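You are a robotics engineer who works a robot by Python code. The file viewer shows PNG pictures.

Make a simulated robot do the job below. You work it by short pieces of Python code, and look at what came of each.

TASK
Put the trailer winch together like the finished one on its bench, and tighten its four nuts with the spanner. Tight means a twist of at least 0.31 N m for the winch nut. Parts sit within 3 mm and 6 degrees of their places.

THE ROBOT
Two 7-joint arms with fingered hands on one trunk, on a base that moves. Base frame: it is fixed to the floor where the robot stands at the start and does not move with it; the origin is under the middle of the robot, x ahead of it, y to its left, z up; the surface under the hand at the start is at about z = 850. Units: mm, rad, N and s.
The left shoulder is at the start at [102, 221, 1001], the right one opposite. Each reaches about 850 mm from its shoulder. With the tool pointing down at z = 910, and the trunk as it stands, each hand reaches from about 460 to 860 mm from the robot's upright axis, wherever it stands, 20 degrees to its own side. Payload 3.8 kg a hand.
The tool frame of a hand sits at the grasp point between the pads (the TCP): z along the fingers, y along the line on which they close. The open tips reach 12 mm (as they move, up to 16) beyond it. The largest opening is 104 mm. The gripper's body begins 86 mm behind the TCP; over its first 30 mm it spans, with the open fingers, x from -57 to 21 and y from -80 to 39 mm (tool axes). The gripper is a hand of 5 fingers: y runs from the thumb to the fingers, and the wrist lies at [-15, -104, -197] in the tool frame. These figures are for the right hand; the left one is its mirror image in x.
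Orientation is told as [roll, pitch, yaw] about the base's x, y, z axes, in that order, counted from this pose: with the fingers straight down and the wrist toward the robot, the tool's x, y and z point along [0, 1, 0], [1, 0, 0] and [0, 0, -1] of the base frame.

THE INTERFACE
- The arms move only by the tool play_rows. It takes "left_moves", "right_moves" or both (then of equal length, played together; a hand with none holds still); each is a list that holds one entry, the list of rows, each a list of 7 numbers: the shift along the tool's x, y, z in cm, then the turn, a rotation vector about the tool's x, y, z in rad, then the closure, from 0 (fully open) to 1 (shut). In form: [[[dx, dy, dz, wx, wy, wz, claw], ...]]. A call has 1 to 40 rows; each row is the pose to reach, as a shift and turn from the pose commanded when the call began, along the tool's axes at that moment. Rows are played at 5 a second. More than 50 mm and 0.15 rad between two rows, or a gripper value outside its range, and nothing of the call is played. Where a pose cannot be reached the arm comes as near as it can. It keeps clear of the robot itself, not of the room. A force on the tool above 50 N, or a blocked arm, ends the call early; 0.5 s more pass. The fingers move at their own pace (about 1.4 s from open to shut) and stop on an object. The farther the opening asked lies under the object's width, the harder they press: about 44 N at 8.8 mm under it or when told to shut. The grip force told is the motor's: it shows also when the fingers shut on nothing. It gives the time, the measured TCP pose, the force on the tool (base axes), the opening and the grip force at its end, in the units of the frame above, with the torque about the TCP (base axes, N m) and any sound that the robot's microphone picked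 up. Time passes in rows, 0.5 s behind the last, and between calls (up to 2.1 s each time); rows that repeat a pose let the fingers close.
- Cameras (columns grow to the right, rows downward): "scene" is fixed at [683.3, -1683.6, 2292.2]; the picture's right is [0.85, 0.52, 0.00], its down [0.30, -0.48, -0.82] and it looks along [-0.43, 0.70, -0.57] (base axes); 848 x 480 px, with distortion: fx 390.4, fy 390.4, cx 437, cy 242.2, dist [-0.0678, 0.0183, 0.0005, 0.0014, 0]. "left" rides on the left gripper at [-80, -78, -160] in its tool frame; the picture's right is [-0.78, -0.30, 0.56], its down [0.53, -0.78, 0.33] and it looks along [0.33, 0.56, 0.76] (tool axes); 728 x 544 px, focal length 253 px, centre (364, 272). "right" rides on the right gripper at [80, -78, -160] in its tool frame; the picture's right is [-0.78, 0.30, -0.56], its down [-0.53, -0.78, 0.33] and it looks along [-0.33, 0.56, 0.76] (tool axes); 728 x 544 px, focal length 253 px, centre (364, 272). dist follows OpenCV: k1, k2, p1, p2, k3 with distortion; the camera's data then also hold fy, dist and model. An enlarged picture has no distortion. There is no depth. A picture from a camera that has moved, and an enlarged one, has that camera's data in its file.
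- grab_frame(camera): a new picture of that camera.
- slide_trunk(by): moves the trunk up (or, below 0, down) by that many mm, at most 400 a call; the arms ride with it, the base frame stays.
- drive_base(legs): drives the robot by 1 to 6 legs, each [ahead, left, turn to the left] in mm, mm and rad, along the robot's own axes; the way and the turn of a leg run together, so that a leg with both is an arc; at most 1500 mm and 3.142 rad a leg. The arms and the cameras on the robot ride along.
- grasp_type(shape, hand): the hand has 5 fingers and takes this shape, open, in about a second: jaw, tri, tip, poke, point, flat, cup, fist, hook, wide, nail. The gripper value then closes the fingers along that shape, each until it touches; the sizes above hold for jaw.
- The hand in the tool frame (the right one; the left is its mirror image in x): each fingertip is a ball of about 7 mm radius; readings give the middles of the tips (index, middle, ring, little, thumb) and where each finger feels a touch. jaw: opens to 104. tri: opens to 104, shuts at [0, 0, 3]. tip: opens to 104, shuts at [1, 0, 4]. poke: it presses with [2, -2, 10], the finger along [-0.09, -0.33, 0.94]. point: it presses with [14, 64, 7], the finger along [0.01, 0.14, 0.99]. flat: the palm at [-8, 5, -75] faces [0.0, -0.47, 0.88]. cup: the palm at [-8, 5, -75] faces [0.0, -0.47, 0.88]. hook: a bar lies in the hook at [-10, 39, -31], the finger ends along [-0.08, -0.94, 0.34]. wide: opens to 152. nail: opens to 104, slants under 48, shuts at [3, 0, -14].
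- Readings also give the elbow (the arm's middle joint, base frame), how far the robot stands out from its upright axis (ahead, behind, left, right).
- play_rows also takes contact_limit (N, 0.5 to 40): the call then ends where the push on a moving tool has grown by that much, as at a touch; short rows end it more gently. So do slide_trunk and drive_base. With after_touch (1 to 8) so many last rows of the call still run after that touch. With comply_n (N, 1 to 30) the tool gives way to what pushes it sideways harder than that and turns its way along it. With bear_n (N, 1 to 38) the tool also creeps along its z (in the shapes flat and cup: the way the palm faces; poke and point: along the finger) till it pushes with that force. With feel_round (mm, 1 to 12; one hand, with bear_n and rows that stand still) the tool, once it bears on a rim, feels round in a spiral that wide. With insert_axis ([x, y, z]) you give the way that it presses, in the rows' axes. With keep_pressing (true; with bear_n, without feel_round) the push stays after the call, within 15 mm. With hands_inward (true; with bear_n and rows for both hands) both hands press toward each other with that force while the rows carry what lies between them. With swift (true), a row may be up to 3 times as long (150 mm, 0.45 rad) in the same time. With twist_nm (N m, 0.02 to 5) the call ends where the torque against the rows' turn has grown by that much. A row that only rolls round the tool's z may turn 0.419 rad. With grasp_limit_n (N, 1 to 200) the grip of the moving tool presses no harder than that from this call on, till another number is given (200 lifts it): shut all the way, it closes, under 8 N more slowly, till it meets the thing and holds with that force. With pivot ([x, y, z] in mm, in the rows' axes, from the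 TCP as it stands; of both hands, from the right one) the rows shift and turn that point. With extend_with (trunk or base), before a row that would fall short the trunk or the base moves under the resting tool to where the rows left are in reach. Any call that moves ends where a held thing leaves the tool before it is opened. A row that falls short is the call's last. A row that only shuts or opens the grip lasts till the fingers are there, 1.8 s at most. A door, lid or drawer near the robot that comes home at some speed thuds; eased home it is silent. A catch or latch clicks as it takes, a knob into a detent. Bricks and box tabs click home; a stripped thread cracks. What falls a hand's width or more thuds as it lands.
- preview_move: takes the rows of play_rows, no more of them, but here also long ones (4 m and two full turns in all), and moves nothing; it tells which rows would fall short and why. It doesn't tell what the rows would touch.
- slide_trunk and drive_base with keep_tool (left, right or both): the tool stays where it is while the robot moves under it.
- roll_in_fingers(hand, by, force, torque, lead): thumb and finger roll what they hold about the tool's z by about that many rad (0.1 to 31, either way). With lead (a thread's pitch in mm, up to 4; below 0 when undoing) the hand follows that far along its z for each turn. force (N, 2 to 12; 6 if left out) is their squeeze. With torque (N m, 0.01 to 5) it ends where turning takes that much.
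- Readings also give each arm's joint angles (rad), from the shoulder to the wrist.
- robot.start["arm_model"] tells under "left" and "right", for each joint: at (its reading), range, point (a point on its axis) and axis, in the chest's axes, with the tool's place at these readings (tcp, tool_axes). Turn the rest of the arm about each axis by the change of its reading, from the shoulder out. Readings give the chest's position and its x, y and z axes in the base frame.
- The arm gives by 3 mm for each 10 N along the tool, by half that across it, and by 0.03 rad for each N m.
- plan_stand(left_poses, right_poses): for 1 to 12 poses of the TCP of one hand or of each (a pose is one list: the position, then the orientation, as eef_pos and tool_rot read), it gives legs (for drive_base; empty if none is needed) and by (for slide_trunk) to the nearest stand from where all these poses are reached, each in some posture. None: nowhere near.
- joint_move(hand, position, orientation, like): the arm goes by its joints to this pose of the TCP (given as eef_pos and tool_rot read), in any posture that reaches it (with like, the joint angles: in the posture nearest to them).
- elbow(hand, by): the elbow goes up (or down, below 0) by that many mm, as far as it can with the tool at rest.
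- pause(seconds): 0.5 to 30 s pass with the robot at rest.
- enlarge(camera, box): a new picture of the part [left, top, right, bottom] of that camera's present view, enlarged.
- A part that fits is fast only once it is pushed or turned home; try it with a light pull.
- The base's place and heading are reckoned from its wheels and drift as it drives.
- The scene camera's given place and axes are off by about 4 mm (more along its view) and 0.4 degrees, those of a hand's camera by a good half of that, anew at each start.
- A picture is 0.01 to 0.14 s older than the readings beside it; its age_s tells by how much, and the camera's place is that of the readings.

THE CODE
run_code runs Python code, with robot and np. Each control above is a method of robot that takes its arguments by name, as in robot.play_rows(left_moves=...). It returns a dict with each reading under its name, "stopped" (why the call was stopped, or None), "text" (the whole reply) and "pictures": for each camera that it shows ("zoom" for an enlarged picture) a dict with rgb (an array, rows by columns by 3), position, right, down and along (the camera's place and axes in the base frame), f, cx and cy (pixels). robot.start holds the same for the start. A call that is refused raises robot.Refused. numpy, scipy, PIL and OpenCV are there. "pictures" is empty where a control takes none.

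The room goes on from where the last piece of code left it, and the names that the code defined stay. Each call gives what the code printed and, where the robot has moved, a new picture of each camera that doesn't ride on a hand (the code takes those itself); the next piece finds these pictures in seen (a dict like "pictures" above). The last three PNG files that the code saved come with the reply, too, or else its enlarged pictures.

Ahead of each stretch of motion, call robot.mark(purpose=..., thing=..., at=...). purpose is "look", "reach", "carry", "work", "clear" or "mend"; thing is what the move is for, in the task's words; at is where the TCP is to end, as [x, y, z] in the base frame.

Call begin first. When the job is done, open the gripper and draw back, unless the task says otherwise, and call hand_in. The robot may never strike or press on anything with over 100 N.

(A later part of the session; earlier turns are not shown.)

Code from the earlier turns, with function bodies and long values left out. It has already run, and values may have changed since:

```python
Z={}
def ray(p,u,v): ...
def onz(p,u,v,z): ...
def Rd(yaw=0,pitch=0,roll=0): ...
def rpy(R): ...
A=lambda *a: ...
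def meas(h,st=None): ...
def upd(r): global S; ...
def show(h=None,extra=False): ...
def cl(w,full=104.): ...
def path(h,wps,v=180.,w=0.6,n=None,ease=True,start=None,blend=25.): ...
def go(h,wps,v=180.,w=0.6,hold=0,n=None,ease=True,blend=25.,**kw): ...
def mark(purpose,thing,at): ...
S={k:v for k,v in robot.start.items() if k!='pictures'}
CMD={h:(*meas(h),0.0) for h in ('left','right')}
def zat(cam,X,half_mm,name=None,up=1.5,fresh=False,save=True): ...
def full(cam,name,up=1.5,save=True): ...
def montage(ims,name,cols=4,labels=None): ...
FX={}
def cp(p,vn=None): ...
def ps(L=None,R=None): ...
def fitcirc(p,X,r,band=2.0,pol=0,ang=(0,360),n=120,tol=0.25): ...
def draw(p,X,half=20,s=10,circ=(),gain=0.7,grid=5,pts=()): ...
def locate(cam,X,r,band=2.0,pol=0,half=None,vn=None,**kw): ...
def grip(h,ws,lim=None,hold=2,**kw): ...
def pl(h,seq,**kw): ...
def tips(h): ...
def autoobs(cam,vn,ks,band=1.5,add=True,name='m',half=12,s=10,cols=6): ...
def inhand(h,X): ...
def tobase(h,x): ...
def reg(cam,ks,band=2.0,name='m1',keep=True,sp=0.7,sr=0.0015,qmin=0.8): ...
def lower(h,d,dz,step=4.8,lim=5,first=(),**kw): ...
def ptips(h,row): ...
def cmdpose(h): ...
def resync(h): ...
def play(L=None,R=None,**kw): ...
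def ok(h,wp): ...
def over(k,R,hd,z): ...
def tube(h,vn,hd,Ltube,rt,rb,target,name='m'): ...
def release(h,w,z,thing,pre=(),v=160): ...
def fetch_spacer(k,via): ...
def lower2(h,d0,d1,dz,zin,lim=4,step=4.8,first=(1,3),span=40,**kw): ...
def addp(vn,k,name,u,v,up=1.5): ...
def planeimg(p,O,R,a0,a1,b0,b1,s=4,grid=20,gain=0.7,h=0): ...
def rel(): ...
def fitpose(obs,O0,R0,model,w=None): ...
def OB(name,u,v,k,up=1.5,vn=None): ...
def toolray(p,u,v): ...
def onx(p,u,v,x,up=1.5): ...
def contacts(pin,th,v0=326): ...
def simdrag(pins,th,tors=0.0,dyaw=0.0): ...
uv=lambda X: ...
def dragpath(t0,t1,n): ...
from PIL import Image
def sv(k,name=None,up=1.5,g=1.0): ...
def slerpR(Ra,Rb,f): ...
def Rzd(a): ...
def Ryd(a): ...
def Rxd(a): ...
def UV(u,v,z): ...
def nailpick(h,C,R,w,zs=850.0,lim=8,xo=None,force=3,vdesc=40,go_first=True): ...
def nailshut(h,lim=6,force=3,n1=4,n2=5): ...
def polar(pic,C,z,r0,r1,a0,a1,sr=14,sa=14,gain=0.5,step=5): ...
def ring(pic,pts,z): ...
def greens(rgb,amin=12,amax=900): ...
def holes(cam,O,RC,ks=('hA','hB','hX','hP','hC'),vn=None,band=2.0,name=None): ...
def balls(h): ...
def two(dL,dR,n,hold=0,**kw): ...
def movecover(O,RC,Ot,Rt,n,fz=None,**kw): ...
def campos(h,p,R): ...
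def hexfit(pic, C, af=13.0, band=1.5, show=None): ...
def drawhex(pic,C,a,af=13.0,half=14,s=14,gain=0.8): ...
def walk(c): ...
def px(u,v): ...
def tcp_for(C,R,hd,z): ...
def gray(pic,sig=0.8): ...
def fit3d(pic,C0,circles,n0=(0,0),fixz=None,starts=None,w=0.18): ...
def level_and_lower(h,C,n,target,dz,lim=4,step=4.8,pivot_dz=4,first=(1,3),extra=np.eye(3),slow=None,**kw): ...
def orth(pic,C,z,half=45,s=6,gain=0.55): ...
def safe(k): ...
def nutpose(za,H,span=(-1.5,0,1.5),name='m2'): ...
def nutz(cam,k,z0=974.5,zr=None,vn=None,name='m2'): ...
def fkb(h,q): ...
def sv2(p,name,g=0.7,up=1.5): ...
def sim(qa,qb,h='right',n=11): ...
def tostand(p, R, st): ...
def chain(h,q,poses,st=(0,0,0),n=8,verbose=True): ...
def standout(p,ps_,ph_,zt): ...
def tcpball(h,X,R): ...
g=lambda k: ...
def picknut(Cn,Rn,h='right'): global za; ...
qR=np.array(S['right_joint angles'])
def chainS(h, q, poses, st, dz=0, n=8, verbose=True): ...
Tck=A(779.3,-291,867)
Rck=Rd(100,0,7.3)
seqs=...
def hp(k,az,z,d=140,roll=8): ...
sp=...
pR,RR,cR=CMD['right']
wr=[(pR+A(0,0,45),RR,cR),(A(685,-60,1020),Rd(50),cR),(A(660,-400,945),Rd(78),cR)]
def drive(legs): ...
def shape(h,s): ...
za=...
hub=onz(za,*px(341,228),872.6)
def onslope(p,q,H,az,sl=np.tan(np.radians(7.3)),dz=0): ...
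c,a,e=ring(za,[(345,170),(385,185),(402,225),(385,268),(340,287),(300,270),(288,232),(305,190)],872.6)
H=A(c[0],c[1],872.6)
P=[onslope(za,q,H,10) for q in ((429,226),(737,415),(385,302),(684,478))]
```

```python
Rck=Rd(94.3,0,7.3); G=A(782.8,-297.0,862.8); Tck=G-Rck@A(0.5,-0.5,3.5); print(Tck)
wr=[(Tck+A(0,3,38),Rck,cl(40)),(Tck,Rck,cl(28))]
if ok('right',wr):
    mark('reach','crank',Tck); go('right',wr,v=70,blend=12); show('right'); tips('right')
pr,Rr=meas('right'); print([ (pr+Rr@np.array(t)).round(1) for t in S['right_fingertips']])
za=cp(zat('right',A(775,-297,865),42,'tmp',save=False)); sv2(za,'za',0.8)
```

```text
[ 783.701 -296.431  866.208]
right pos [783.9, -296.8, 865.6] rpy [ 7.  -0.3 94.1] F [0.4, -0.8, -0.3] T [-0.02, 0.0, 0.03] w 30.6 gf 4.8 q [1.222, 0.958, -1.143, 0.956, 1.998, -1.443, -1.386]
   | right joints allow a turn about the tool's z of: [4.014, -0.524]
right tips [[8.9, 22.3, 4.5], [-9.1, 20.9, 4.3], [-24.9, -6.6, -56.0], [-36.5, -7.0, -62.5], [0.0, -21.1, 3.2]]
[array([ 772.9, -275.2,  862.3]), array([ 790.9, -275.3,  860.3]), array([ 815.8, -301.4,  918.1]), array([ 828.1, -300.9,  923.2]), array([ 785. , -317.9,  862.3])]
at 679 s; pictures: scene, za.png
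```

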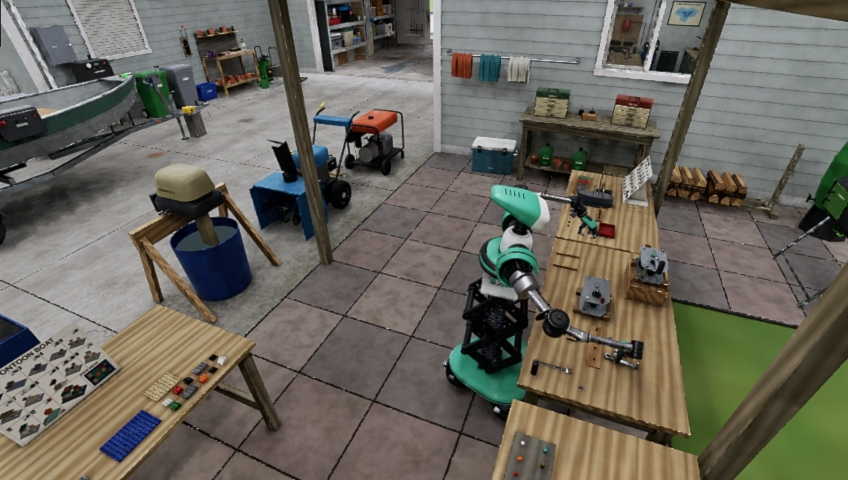

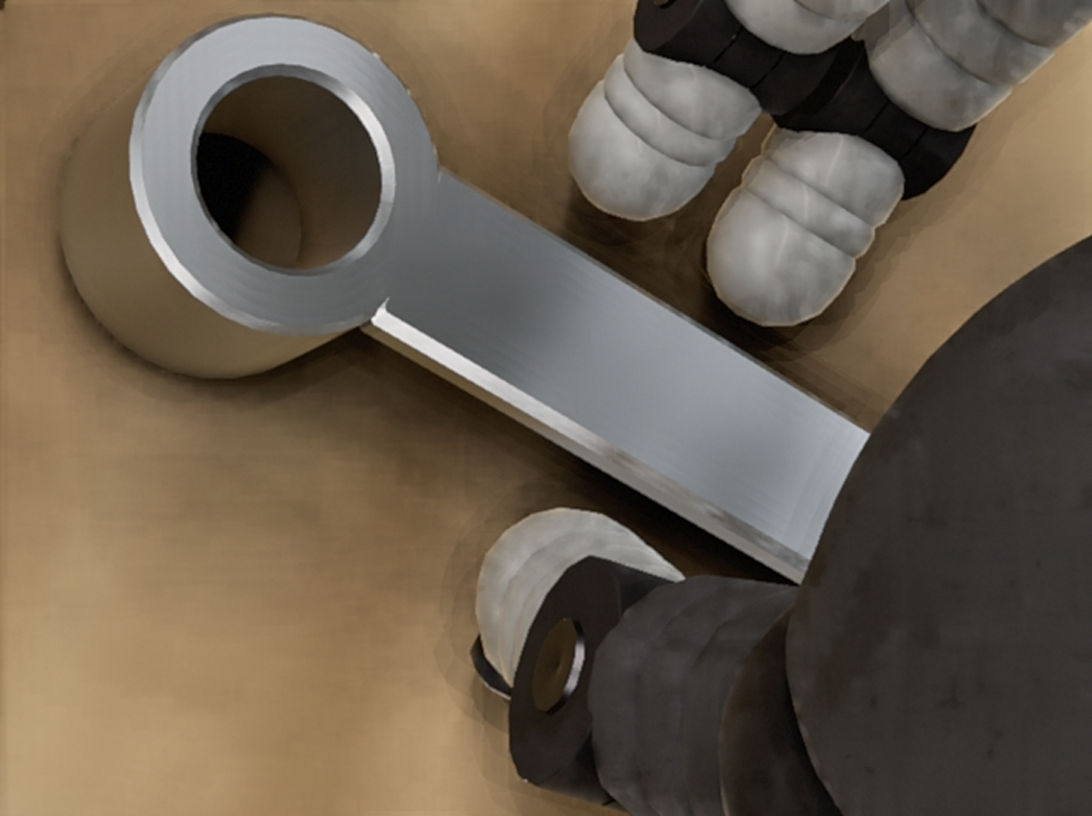

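```python
p,R,c=CMD['right']; p=p+A(0,0,0.6)
pl('right',[(p,R,1.0)]*8,grasp_limit_n=12); show('right'); tips('right')
mark('carry','crank',p+A(0,0,25))
pl('right',[(p+A(0,0,k),R,1.0) for k in (1.5,5,10,16,21,25)]); show('right'); tips('right')
za=cp(zat('right',A(775,-297,890),42,'tmp',save=False)); sv2(za,'za',0.8); zs=zat('scene',A(800,-295,885),60,'zs')
```

```text
right pos [783.9, -296.9, 865.7] rpy [ 7.  -0.3 94.1] F [0.2, 0.5, -0.7] T [0.03, -0.03, 0.01] w 10.9 gf 11.4 q [1.222, 0.958, -1.143, 0.958, 1.998, -1.442, -1.386]
   | left_mean force: [-0.1, -0.02, 0.01]
   | right_mean force: [0.14, 0.12, 0.03]
   | right_touch: [[9.1, 7.7, 3.8], [-9.1, 7.5, 4.3], -, -, [-0.2, -8.6, 3.2]]
   | right joints allow a turn about the tool's z of: [4.014, -0.524]
right tips [[8.4, 12.0, 3.5], [-9.3, 12.1, 4.1], [-24.9, -6.0, -65.1], [-37.2, -5.9, -69.9], [-0.5, -14.1, 2.8]]
right pos [783.5, -296.5, 891.8] rpy [ 7.  -0.3 94.1] F [-0.4, -0.2, -1.2] T [-0.03, -0.01, 0.0] w 10.6 gf 11.8 q [1.253, 0.981, -1.126, 0.995, 1.99, -1.477, -1.342]
   | right_touch: [[9.6, 7.8, 3.9], [-9.2, 8.1, 4.1], -, -, [0.7, -7.6, 3.2]]
   | right joints allow a turn about the tool's z of: [4.014, -0.524]
right tips [[8.4, 12.0, 3.5], [-9.3, 12.1, 4.1], [-24.9, -6.0, -65.1], [-37.2, -5.9, -69.9], [-0.5, -14.1, 2.8]]
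at 683 s; pictures: scene, za.png, zs.png
```

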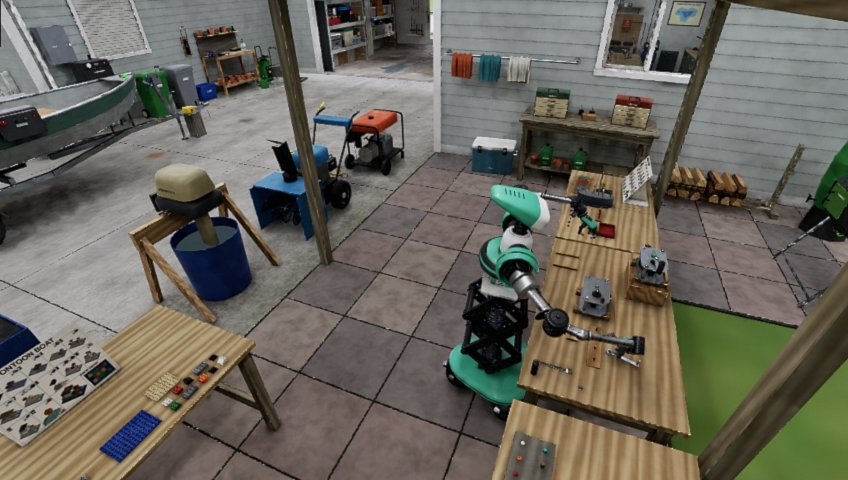

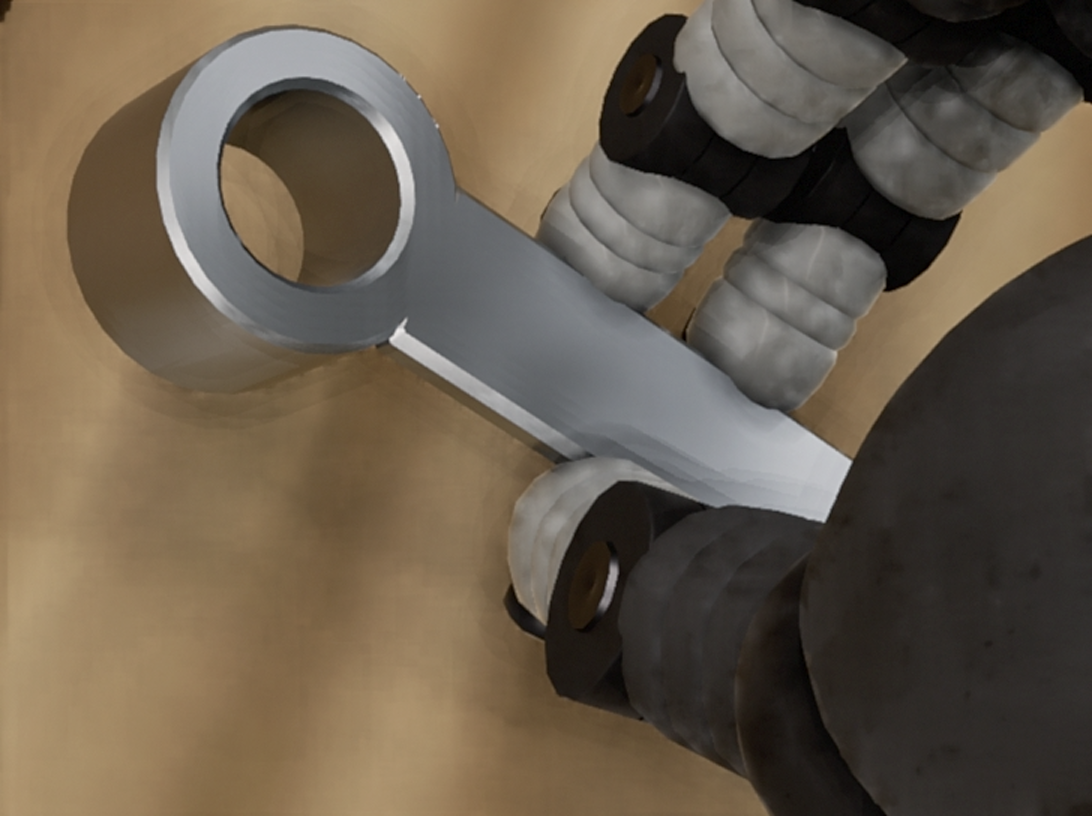

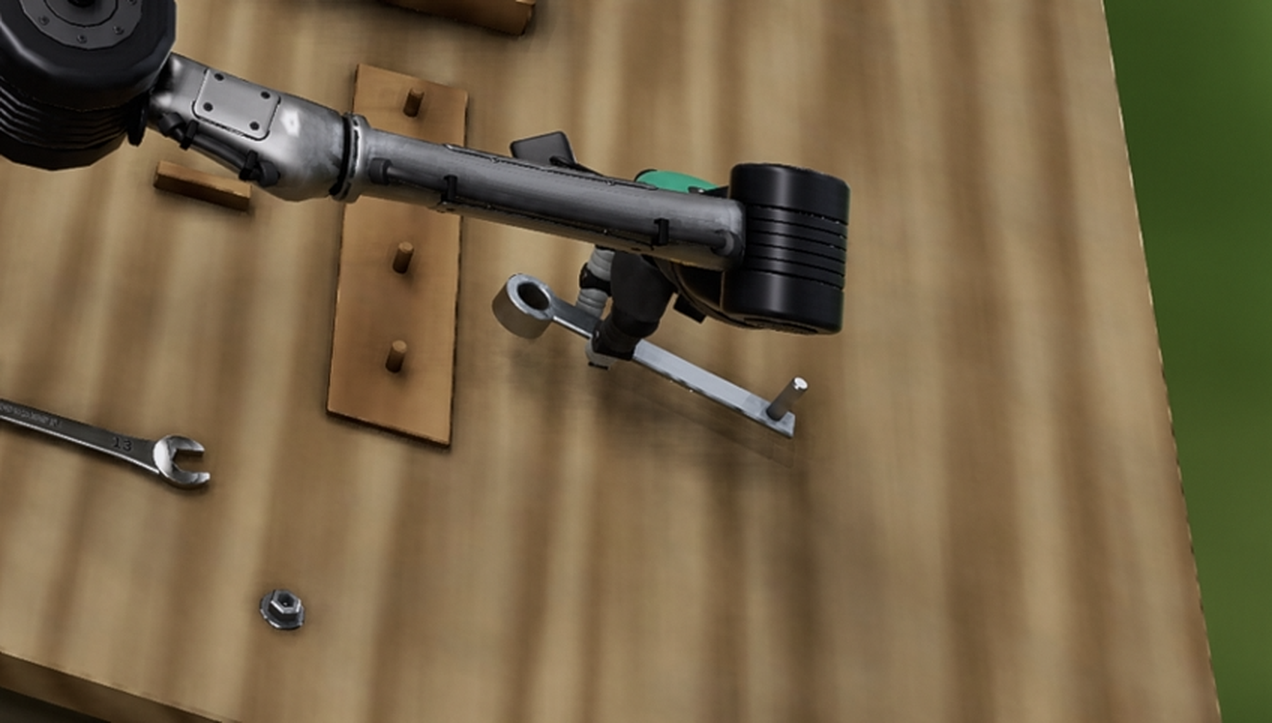

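```python
pr,Rr=meas('right')
HUBC=[(9.1,0),(8.3,-0.8),(8.3,-17.7),(14,-0.8),(13.2,0),(14,-17.7)]
C0=onz(za,*px(315,182),pr[2]+7.0)
C,n_,im=fit3d(za,C0,HUBC,n0=(0.12,0.01),starts=[(0,0,0,0.127,0.01),(0,0,1.5,0.1,0.0),(0,0,-1.5,0.15,0.03)]); Image.fromarray(im).save('m1.png')
hdH=inhand('right',C); nH=Rr.T@n_; print(hdH.round(2),nH.round(3))
Rk=Rd(10); Tk=A(FX['pin'][0],FX['pin'][1],1037)-Rk@hdH; print(Tk)
p=CMD['right'][0]
wr=[(A(755,-265,985),Rd(80,0,6),1.0),(Tk+A(30,-50,10),Rd(30,0,1),1.0),(Tk,Rk,1.0)]
if ok('right',wr):
    mark('carry','crank',Tk); go('right',wr,v=120,w=0.5,blend=35); show('right')
za=cp(zat('right',tobase('right',hdH)-A(0,0,15),30,'tmp',save=False)); sv2(za,'za',0.8); full('right','right')
```

```text
fit 28.56 [ 748.46 -300.38  900.09] tilt [11.   2.1]
  fit 28.56 [ 748.48 -300.38  900.08] tilt [10.9  2. ]
  fit 28.55 [ 748.47 -300.37  900.  ] tilt [10.8  1.9]
[35.98 -1.31 -3.95] [-0.071  0.027 -0.997]
[ 618.477  -63.797 1033.052]
right pos [619.7, -63.6, 1033.3] rpy [ 0.2 -0.2  9.9] F [-0.5, -0.4, -1.4] T [-0.01, -0.01, 0.01] w 10.5 gf 12.0 q [1.571, 0.796, -1.286, 2.206, 0.97, -1.738, 1.447]
   | right_touch: [[8.7, 7.3, 3.7], [-9.5, 8.1, 3.7], -, -, [0.3, -8.0, 3.2]]
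   | right joints allow a turn about the tool's z of: [2.094, -4.189]
at 687 s; pictures: scene, m1.png, za.png, right.png
```

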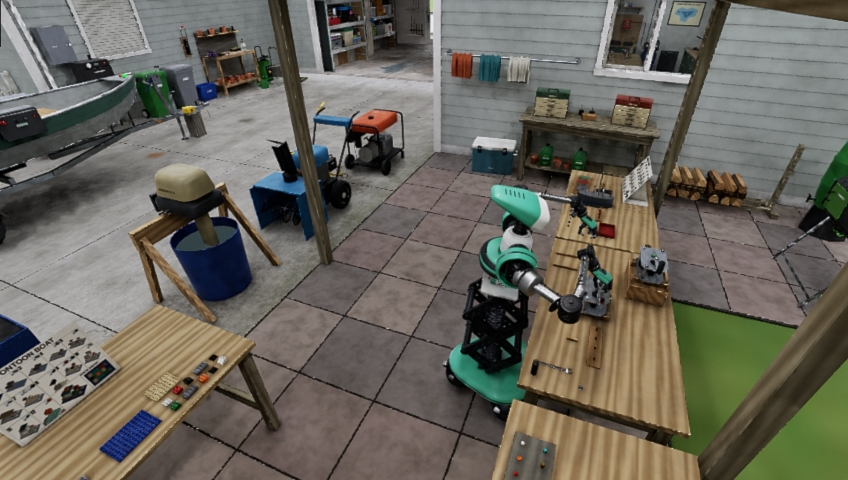

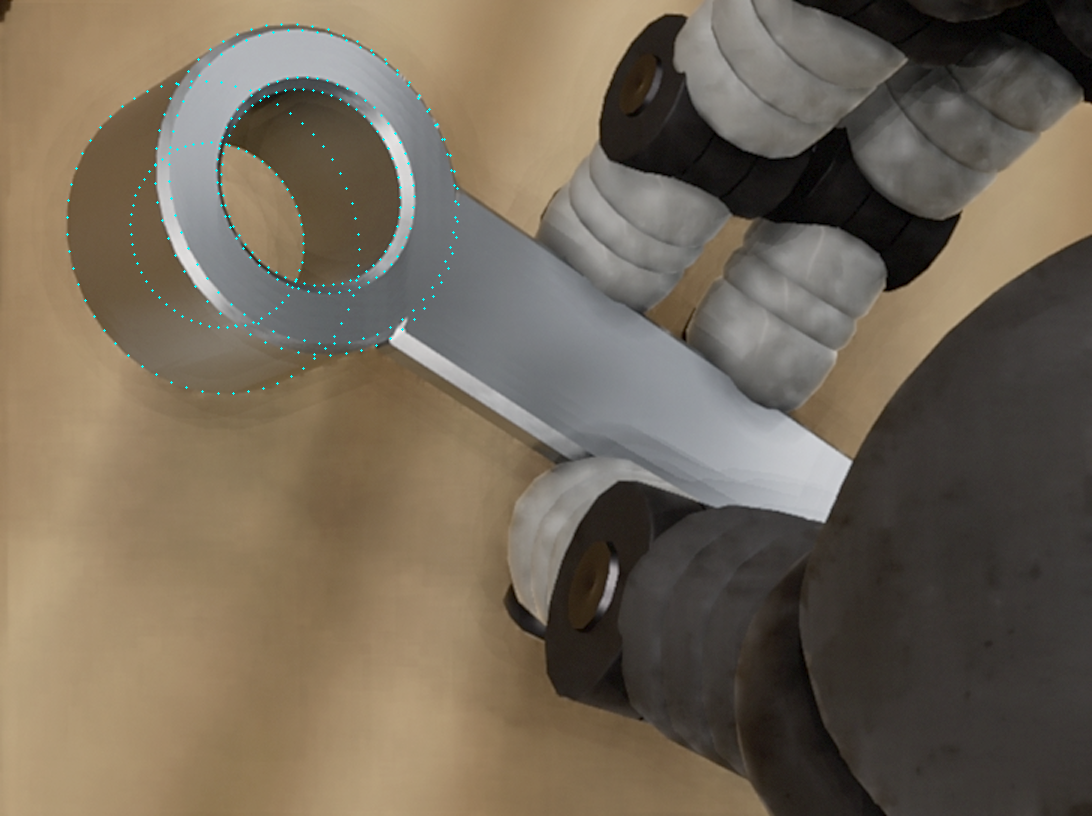

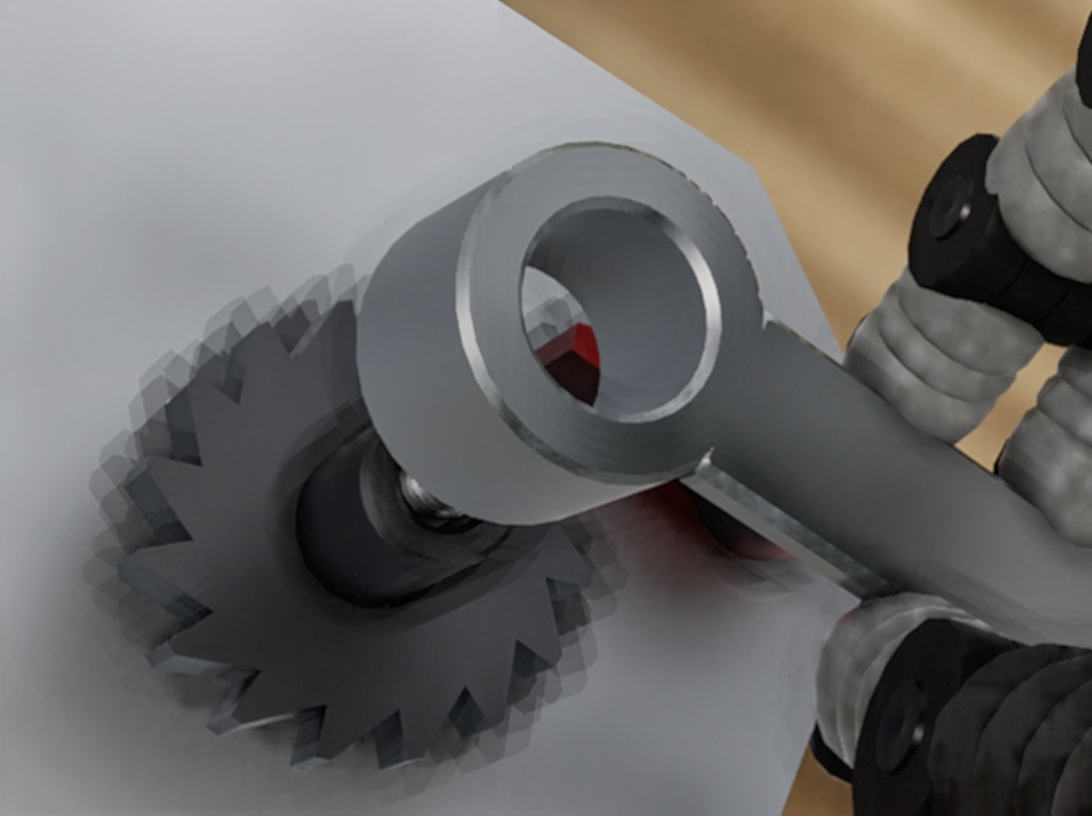

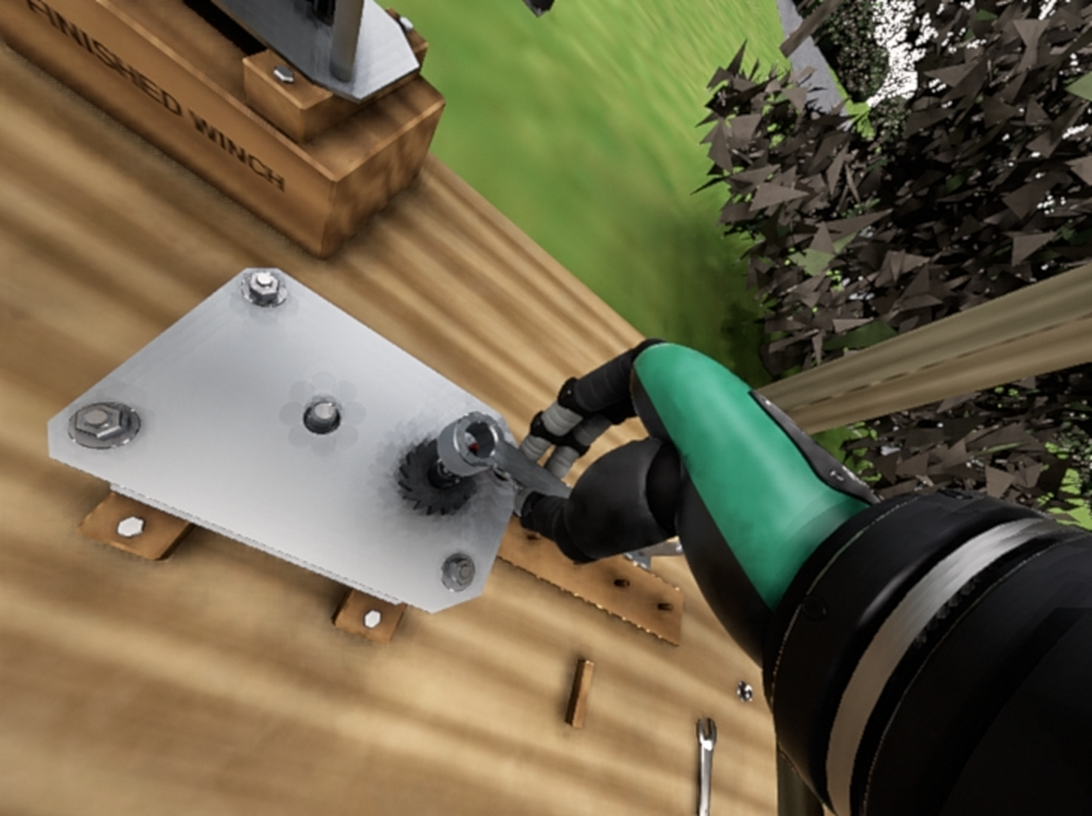

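```python
pr,Rr=meas('right')
C,n_,im=fit3d(za,tobase('right',hdH),HUBC,starts=[(0,0,0,0.02,-0.07),(0,0,1.5,0.0,-0.03),(0,0,-1.5,0.03,-0.1)]); Image.fromarray(im).save('m1.png'); print(inhand('right',C).round(2))
c,a,e=ring(za,[(322,455),(302,487),(297,525),(308,568),(345,601),(390,607)],978); print('shaft at ratchet',c.round(2),e)
c,a,e=ring(za,[(372,440),(359,475),(364,515),(385,548)],995); print('shaft top',c.round(2),e)
ims=[];OFF={}
for k,r0 in (('axle',4.45),('studA',2.97),('studB',2.97),('studC',2.97)):
    z=cp(zat('right',FX[k],14,'tmp',save=False)); Cq,rq,qq=fitcirc(z,FX[k],r0,3.5); OFF[k]=Cq; print(k,(Cq-FX[k]).round(2),round(rq,2),round(qq,2)); ims.append(draw(z,Cq,10,12,[(Cq,rq)]))
montage(ims,'m2',cols=4)
def onplane(p,q,C,n):
    o,d=ray(p,*px(*q)); return o+d*((C-o)@n)/(d@n)
P=[onplane(za,q,C,n_) for q in ((772,322),(1092,540),(710,462),(897,592))]
print('arm az',np.degrees(np.arctan2(*(P[1]-P[0])[[1,0]])),np.degrees(np.arctan2(*(P[3]-P[2])[[1,0]])))
```

```text
fit 28.22 [ 612.52  -26.65 1038.48] tilt [ 2.5 -5. ]
  fit 28.22 [ 612.52  -26.64 1038.47] tilt [ 2.5 -5. ]
  fit 28.18 [ 612.73  -26.68 1038.04] tilt [ 2.4 -5.2]
[37.66 -0.73 -5.03]
shaft at ratchet [610.2  -31.18   8.63] 0.16775940747873364
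shaft top [609.61 -31.05   7.81] 0.01668728802032149
axle [-0.48 -2.12  0.  ] 4.45 1.0
studA [ 0.44 -2.39  0.  ] 3.61 0.67
studB [-0.43 -3.04  0.  ] 3.75 0.7
studC [-0.99 -0.9   0.  ] 3.75 0.75
arm az -79.6156297551635 -81.87769658534079
at 687 s; pictures: m1.png, m2.png
```

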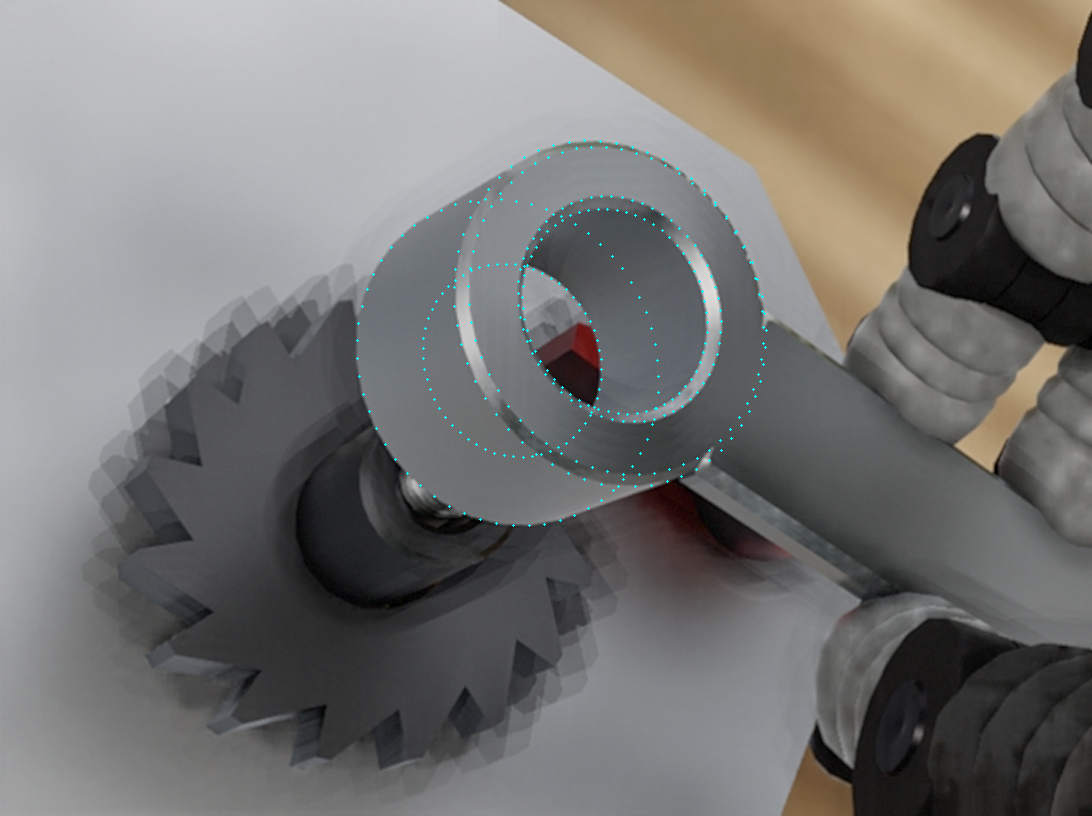

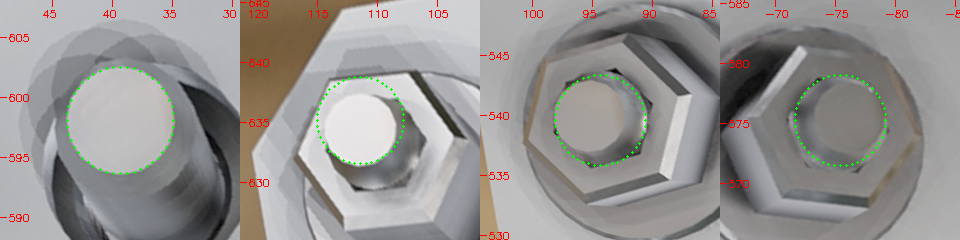

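```python
for k in FX: FX[k]=FX[k]+A(-0.5,-2.1,0)
mark('carry','crank',A(617,-68,992))
r=level_and_lower('right',A(612.55,-26.65,1038.4),n_,(610.15,-30.9),44,lim=3,step=4.0,pivot_dz=9,first=(1,3,6,9),extra=Rzd(0.6)); show('right')
za=cp(zat('right',A(615,-40,992),36,'tmp',save=False)); sv2(za,'za',0.8)
```

```text
shift [-2.01 -5.03  0.  ]
went down 44.0
right pos [616.5, -68.2, 992.8] rpy [-5.1 -1.7 10.4] F [0.0, -0.7, -0.6] T [0.03, 0.02, 0.04] w 10.5 gf 11.9 q [1.525, 0.766, -1.382, 2.22, 0.841, -1.765, 1.459]
   | right_touch: [[9.5, 7.3, 4.1], [-9.1, 6.9, 3.5], -, -, [-0.7, -8.0, 3.4]]
   | right joints allow a turn about the tool's z of: [1.92, -4.189]
at 690 s; pictures: scene, za.png
```

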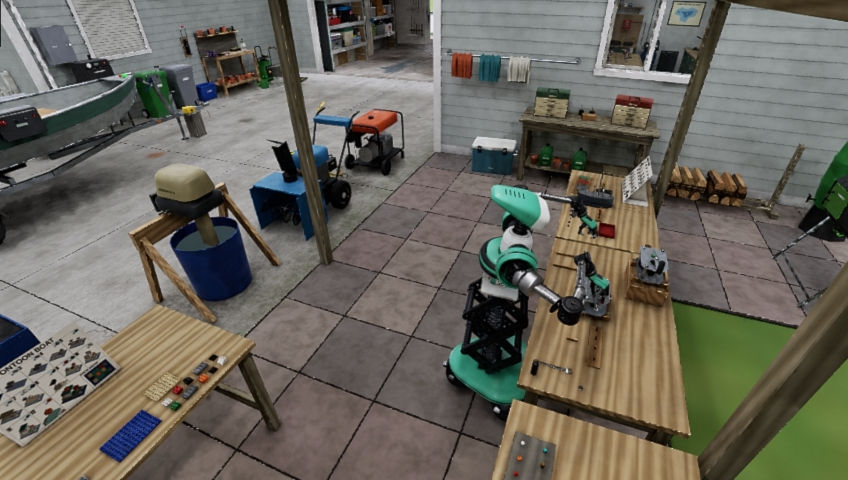

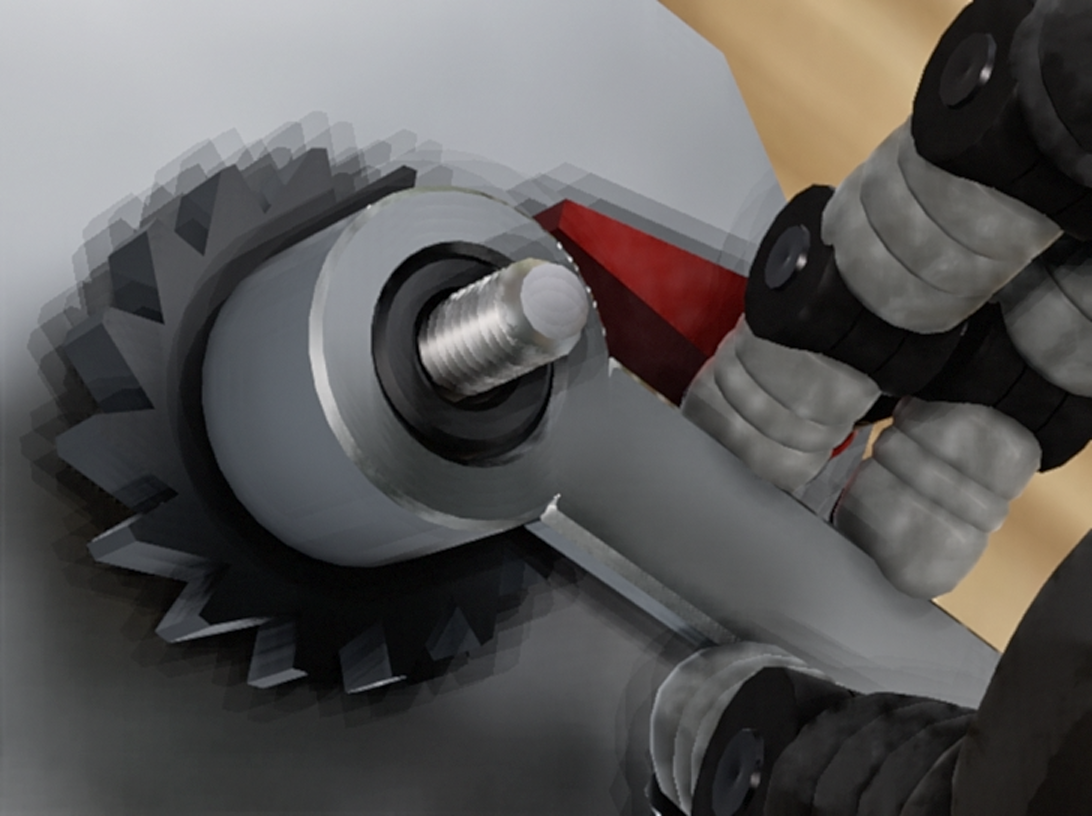

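```python
Cp,rp,qp=fitcirc(za,FX['pin'],2.97,2.5); print('pin',Cp.round(2),rp,qp)
C,n_,im=fit3d(za,A(Cp[0],Cp[1],996.5),[(9.1,0),(14,-0.8),(13.2,0),(14,-17.7)],starts=[(0,0,0,0,0),(0,0,1.5,0.02,0.0),(0,0,-1.5,0,0.02)]); Image.fromarray(im).save('m1.png')
o=np.array(za['position']); d=(C-o)/(C-o)[2]; dz=-((C-Cp)[:2]@d[:2])/(d[:2]@d[:2]); print('hub top if coaxial',C[2]+dz,np.linalg.norm((C+d*dz-Cp)[:2]))
P=[onplane(za,q,C+d*dz,A(0,0,1)) for q in ((620,367),(998,652),(556,506),(738,640))]
print('arm az',np.degrees(np.arctan2(*(P[1]-P[0])[[1,0]])),np.degrees(np.arctan2(*(P[3]-P[2])[[1,0]])))
zx=cp(zat('right',FX['axle'],16,'tmp',save=False)); Cx,rx,qx=fitcirc(zx,FX['axle'],4.45,2.5); print('s az',np.degrees(np.arctan2(*(Cp-Cx)[[1,0]])))
```

```text
pin [ 609.09  -31.3  1008.84] 3.024136016424383 0.8333333333333334
  fit 19.28 [607.67 -31.56 997.85] tilt [ 0.8 -2.2]
  fit 19.26 [607.56 -31.54 998.03] tilt [ 0.8 -2.3]
  fit 19.26 [607.53 -31.53 998.08] tilt [ 0.9 -2.5]
hub top if coaxial 996.0957374812087 0.8272357008331698
arm az -82.03853099274951 -82.94665859346067
s az -80.06218105543293
at 690 s; pictures: m1.png
```

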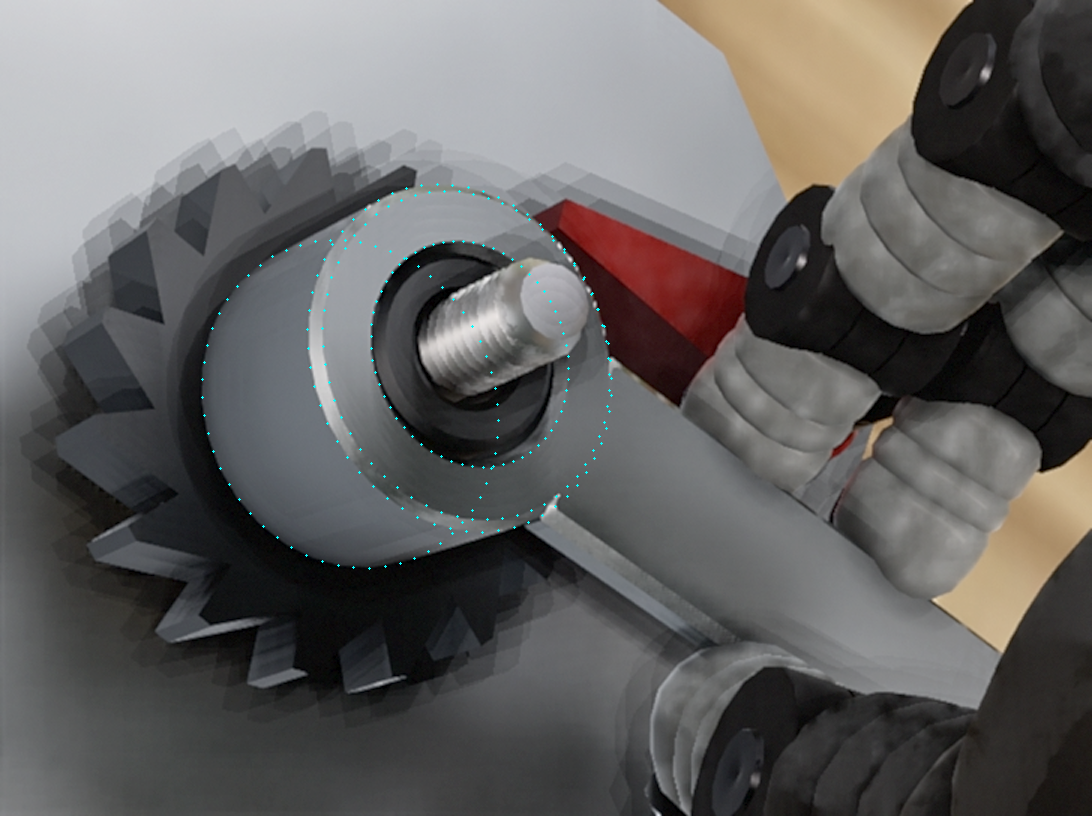

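```python
Cn=onz(Z['right'],*px(744,691),858); print(Cn)
pR,RR,cR=CMD['right']; co=cl(19)
Rn=Rd(4); Cn=A(685,-522,0); Tn=Cn-Rn@A(2.2,-0.6,0); Tn[2]=868
wr=[(pR+A(0,0,45),RR,co),(A(660,-170,1045),Rd(8),cl(40)),(Tn+A(-5,25,75),Rn,cl(60))]
if ok('right',wr):
    mark('reach','nut',Tn)
    sr=[(pR,RR,co)]*3+path('right',wr,v=190,start=(pR,RR,co),blend=15); play(R=sr); show('right')
    shape('right','nail')
    za=cp(zat('right',Cn+A(0,0,858),25,'tmp',save=False)); sv2(za,'za',0.7)
    zs=zat('scene',A(620,-70,985),70,'zs')
    out=nutpose(za,Cn+A(0,0,862.2),span=(0,))
```

```text
[ 680.727 -506.611  858.   ]
right pos [681.7, -499.0, 943.0] rpy [0.1 0.1 3.9] F [-0.5, 0.6, 0.4] T [0.01, 0.02, -0.01] w 59.6 gf 0.0 q [1.363, 2.04, -1.477, 2.054, 1.351, -0.731, 0.429]
   | right joints allow a turn about the tool's z of: [1.92, -3.142]
0 top [ 685.  -519.6  862.2] 7.4 24.3 flange [ 684.51 -521.32  854.  ] 9.99 0.55
at 699 s; pictures: scene, za.png, zs.png, m2.png
```

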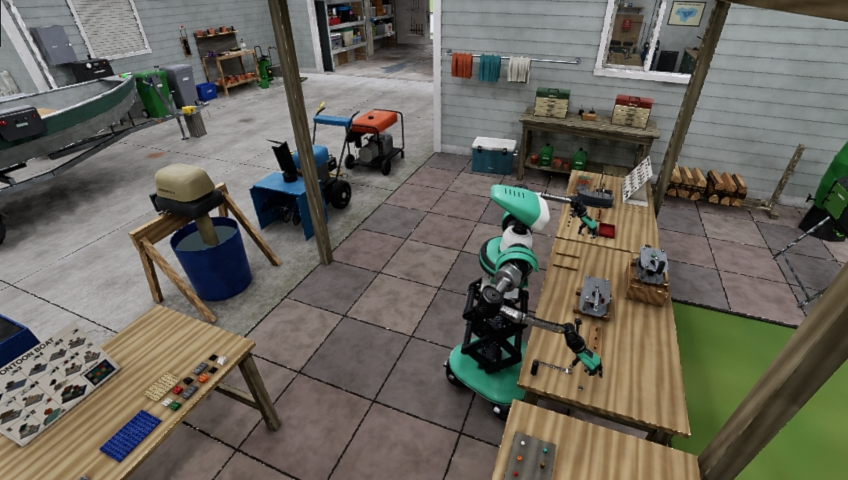

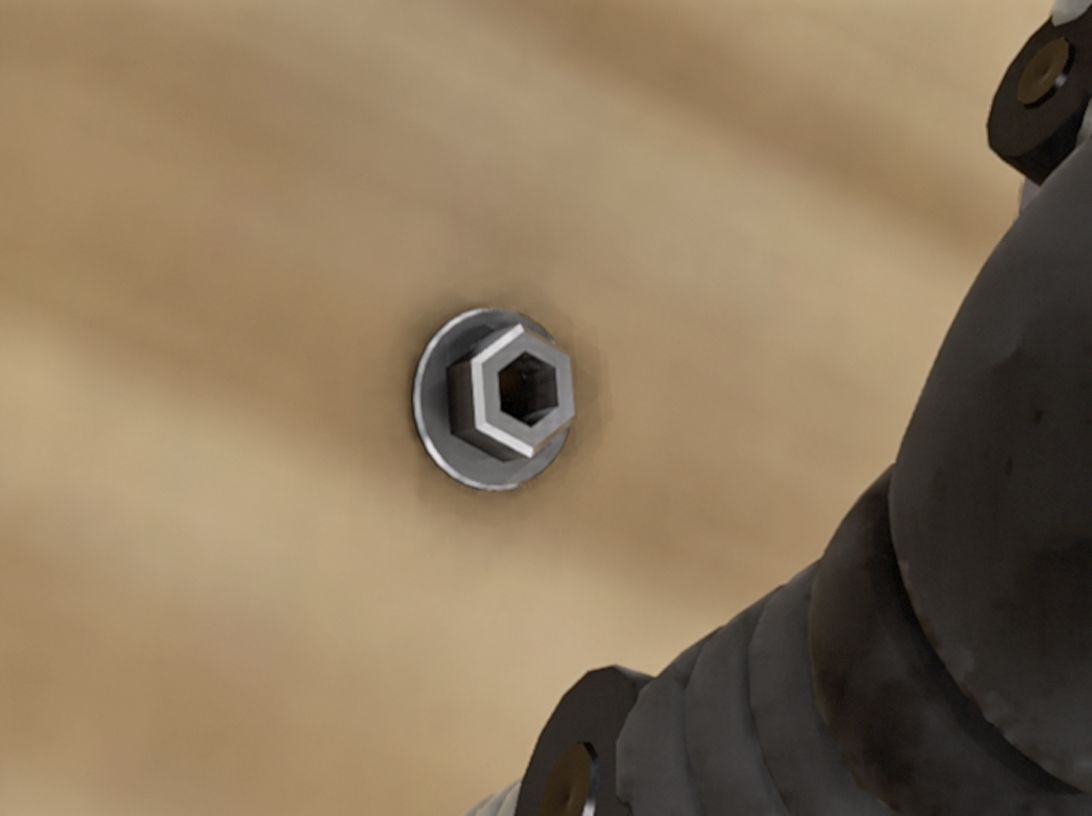

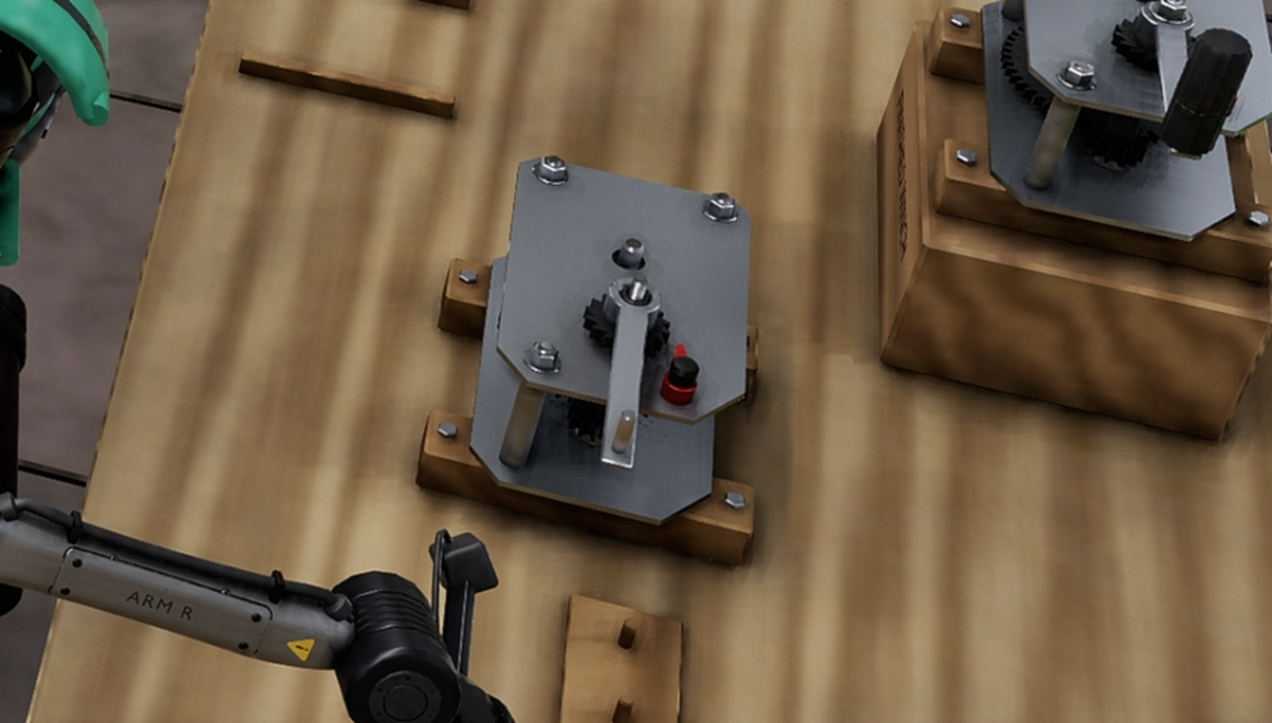

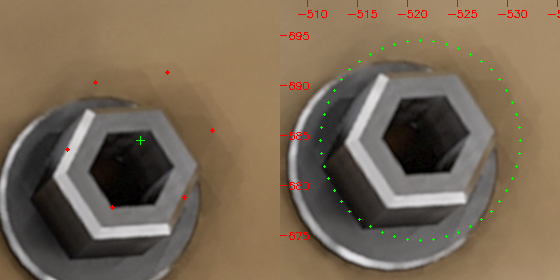

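```python
Ct=onz(za,*px(528,389),862.2); out=nutpose(za,Ct,span=(0,)); Cn=(Ct+out[0][2])/2; print(Cn)
Rn=Rd(2); Tn=A(Cn[0],Cn[1],0)-Rn@A(2.2,-0.6,0); Tn[2]=845.3
wr=[(Tn+A(0,1,36),Rn,cl(30)),(Tn,Rn,cl(27))]
if ok('right',wr):
    mark('reach','nut',Tn); go('right',wr,v=65,blend=12); show('right')
za=cp(zat('right',A(Cn[0],Cn[1],858),20,'tmp',save=False)); sv2(za,'za',0.7)
out=nutpose(za,A(Cn[0],Cn[1],862.2),span=(0,)); print(inhand('right',out[0][0]).round(2),inhand('right',out[0][2]).round(2))
```

```text
0 top [ 681.71 -518.12  862.2 ] 3.4 42.0 flange [ 682.12 -518.67  854.  ] 10.48 1.0
[ 682.116 -518.695  858.1  ]
right pos [682.4, -520.5, 846.0] rpy [-0.1  0.1  1.9] F [0.6, -0.4, -0.5] T [-0.03, -0.04, -0.02] w 27.1 gf 0.1 q [1.292, 1.936, -1.686, 1.929, 1.131, -0.482, 0.602]
   | right joints allow a turn about the tool's z of: [2.618, 0.0]
0 top [ 681.93 -519.03  862.2 ] 3.3 39.3 flange [ 682.36 -519.68  854.  ] 10.56 1.0
[  1.45  -0.43 -16.2 ] [ 0.81 -0.02 -8.  ]
at 704 s; pictures: scene, za.png, m2.png
```

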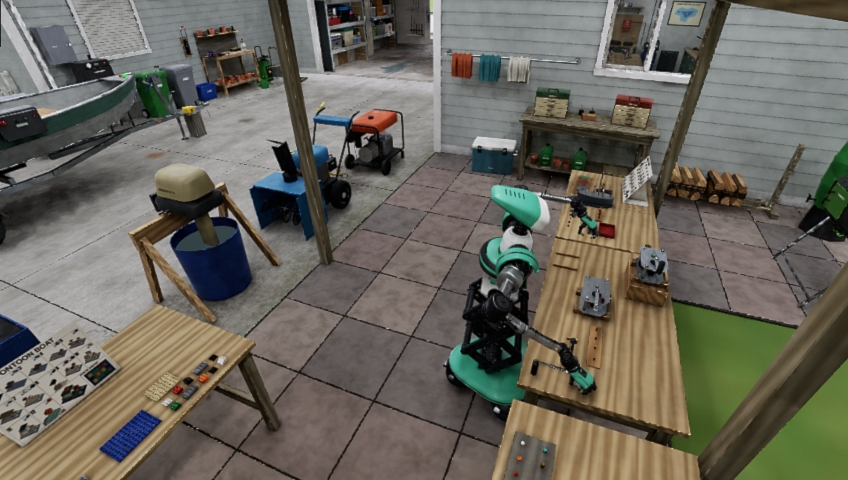

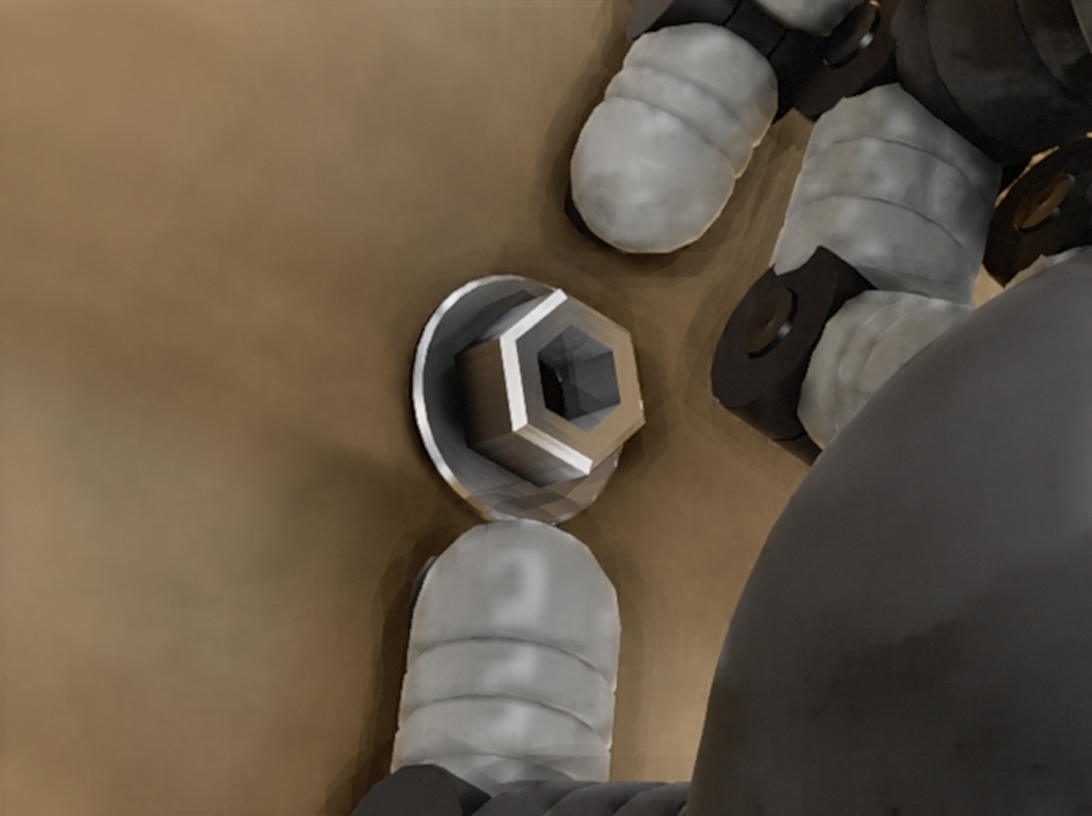

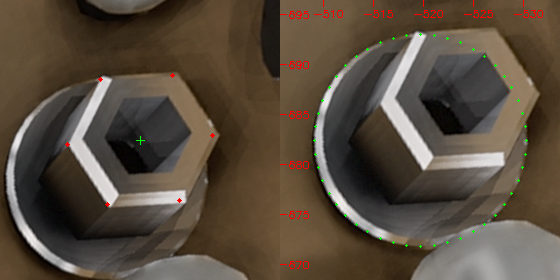

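```python
p,R,c=CMD['right']; p=p+R@A(-1.2,0,0)
pl('right',[(p,R,c)]*4,bear_n=3); show('right')
p,R,c=CMD['right']; pl('right',[(p,R,1.0)]*8,bear_n=3,grasp_limit_n=5); show('right')
p,R,c=CMD['right']; mark('carry','nut',p+A(0,0,30))
pl('right',[(p+A(0,0,k),R,1.0) for k in (3,9,16,23,28,30)]); show('right'); tips('right')
H=tobase('right',A(2.0,-1,-19.0)); za=cp(zat('right',H,18,'tmp',save=False)); sv2(za,'za',0.7)
```

```text
right pos [681.8, -521.9, 843.5] rpy [-0.1 -0.1  2. ] F [-1.0, -0.8, 2.9] T [0.05, -0.03, -0.04] w 27.5 gf 0.0 q [1.288, 1.934, -1.693, 1.923, 1.122, -0.471, 0.609]
   | left_mean force: [-0.06, 0.3, -0.12]
   | right_mean force: [-0.04, -0.5, 1.41]
   | right_touch: [[6.0, 16.3, -7.2], -, -, -, [2.6, -21.4, -7.1]]
   | right joints allow a turn about the tool's z of: [2.618, 0.0]
right pos [681.7, -521.7, 843.7] rpy [-0.3 -0.1  2. ] F [-0.1, 0.0, 3.8] T [0.05, -0.04, 0.04] w 15.8 gf 5.0 q [1.288, 1.934, -1.693, 1.923, 1.124, -0.471, 0.607]
   | left_mean force: [-0.12, 0.06, 0.02]
   | right_mean force: [0.38, 0.17, 3.16]
   | right_touch: [[3.8, 11.4, -6.9], -, -, -, [1.7, -11.4, -7.7]]
   | right joints allow a turn about the tool's z of: [2.618, 0.0]
right pos [681.9, -523.3, 871.3] rpy [-0.1  0.1  1.9] F [-0.1, 0.5, 0.4] T [0.01, -0.01, -0.02] w 15.3 gf 2.7 q [1.286, 1.981, -1.614, 1.962, 1.215, -0.536, 0.532]
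   | right_touch: [[3.0, 10.5, -7.3], -, -, -, [3.5, -11.1, -7.9]]
   | right joints allow a turn about the tool's z of: [2.618, 0.0]
right tips [[2.1, 14.4, -14.4], [-9.3, -4.7, -53.7], [-24.9, -6.0, -60.8], [-37.1, -7.4, -67.1], [2.9, -15.3, -15.4]]
at 708 s; pictures: scene, za.png
```

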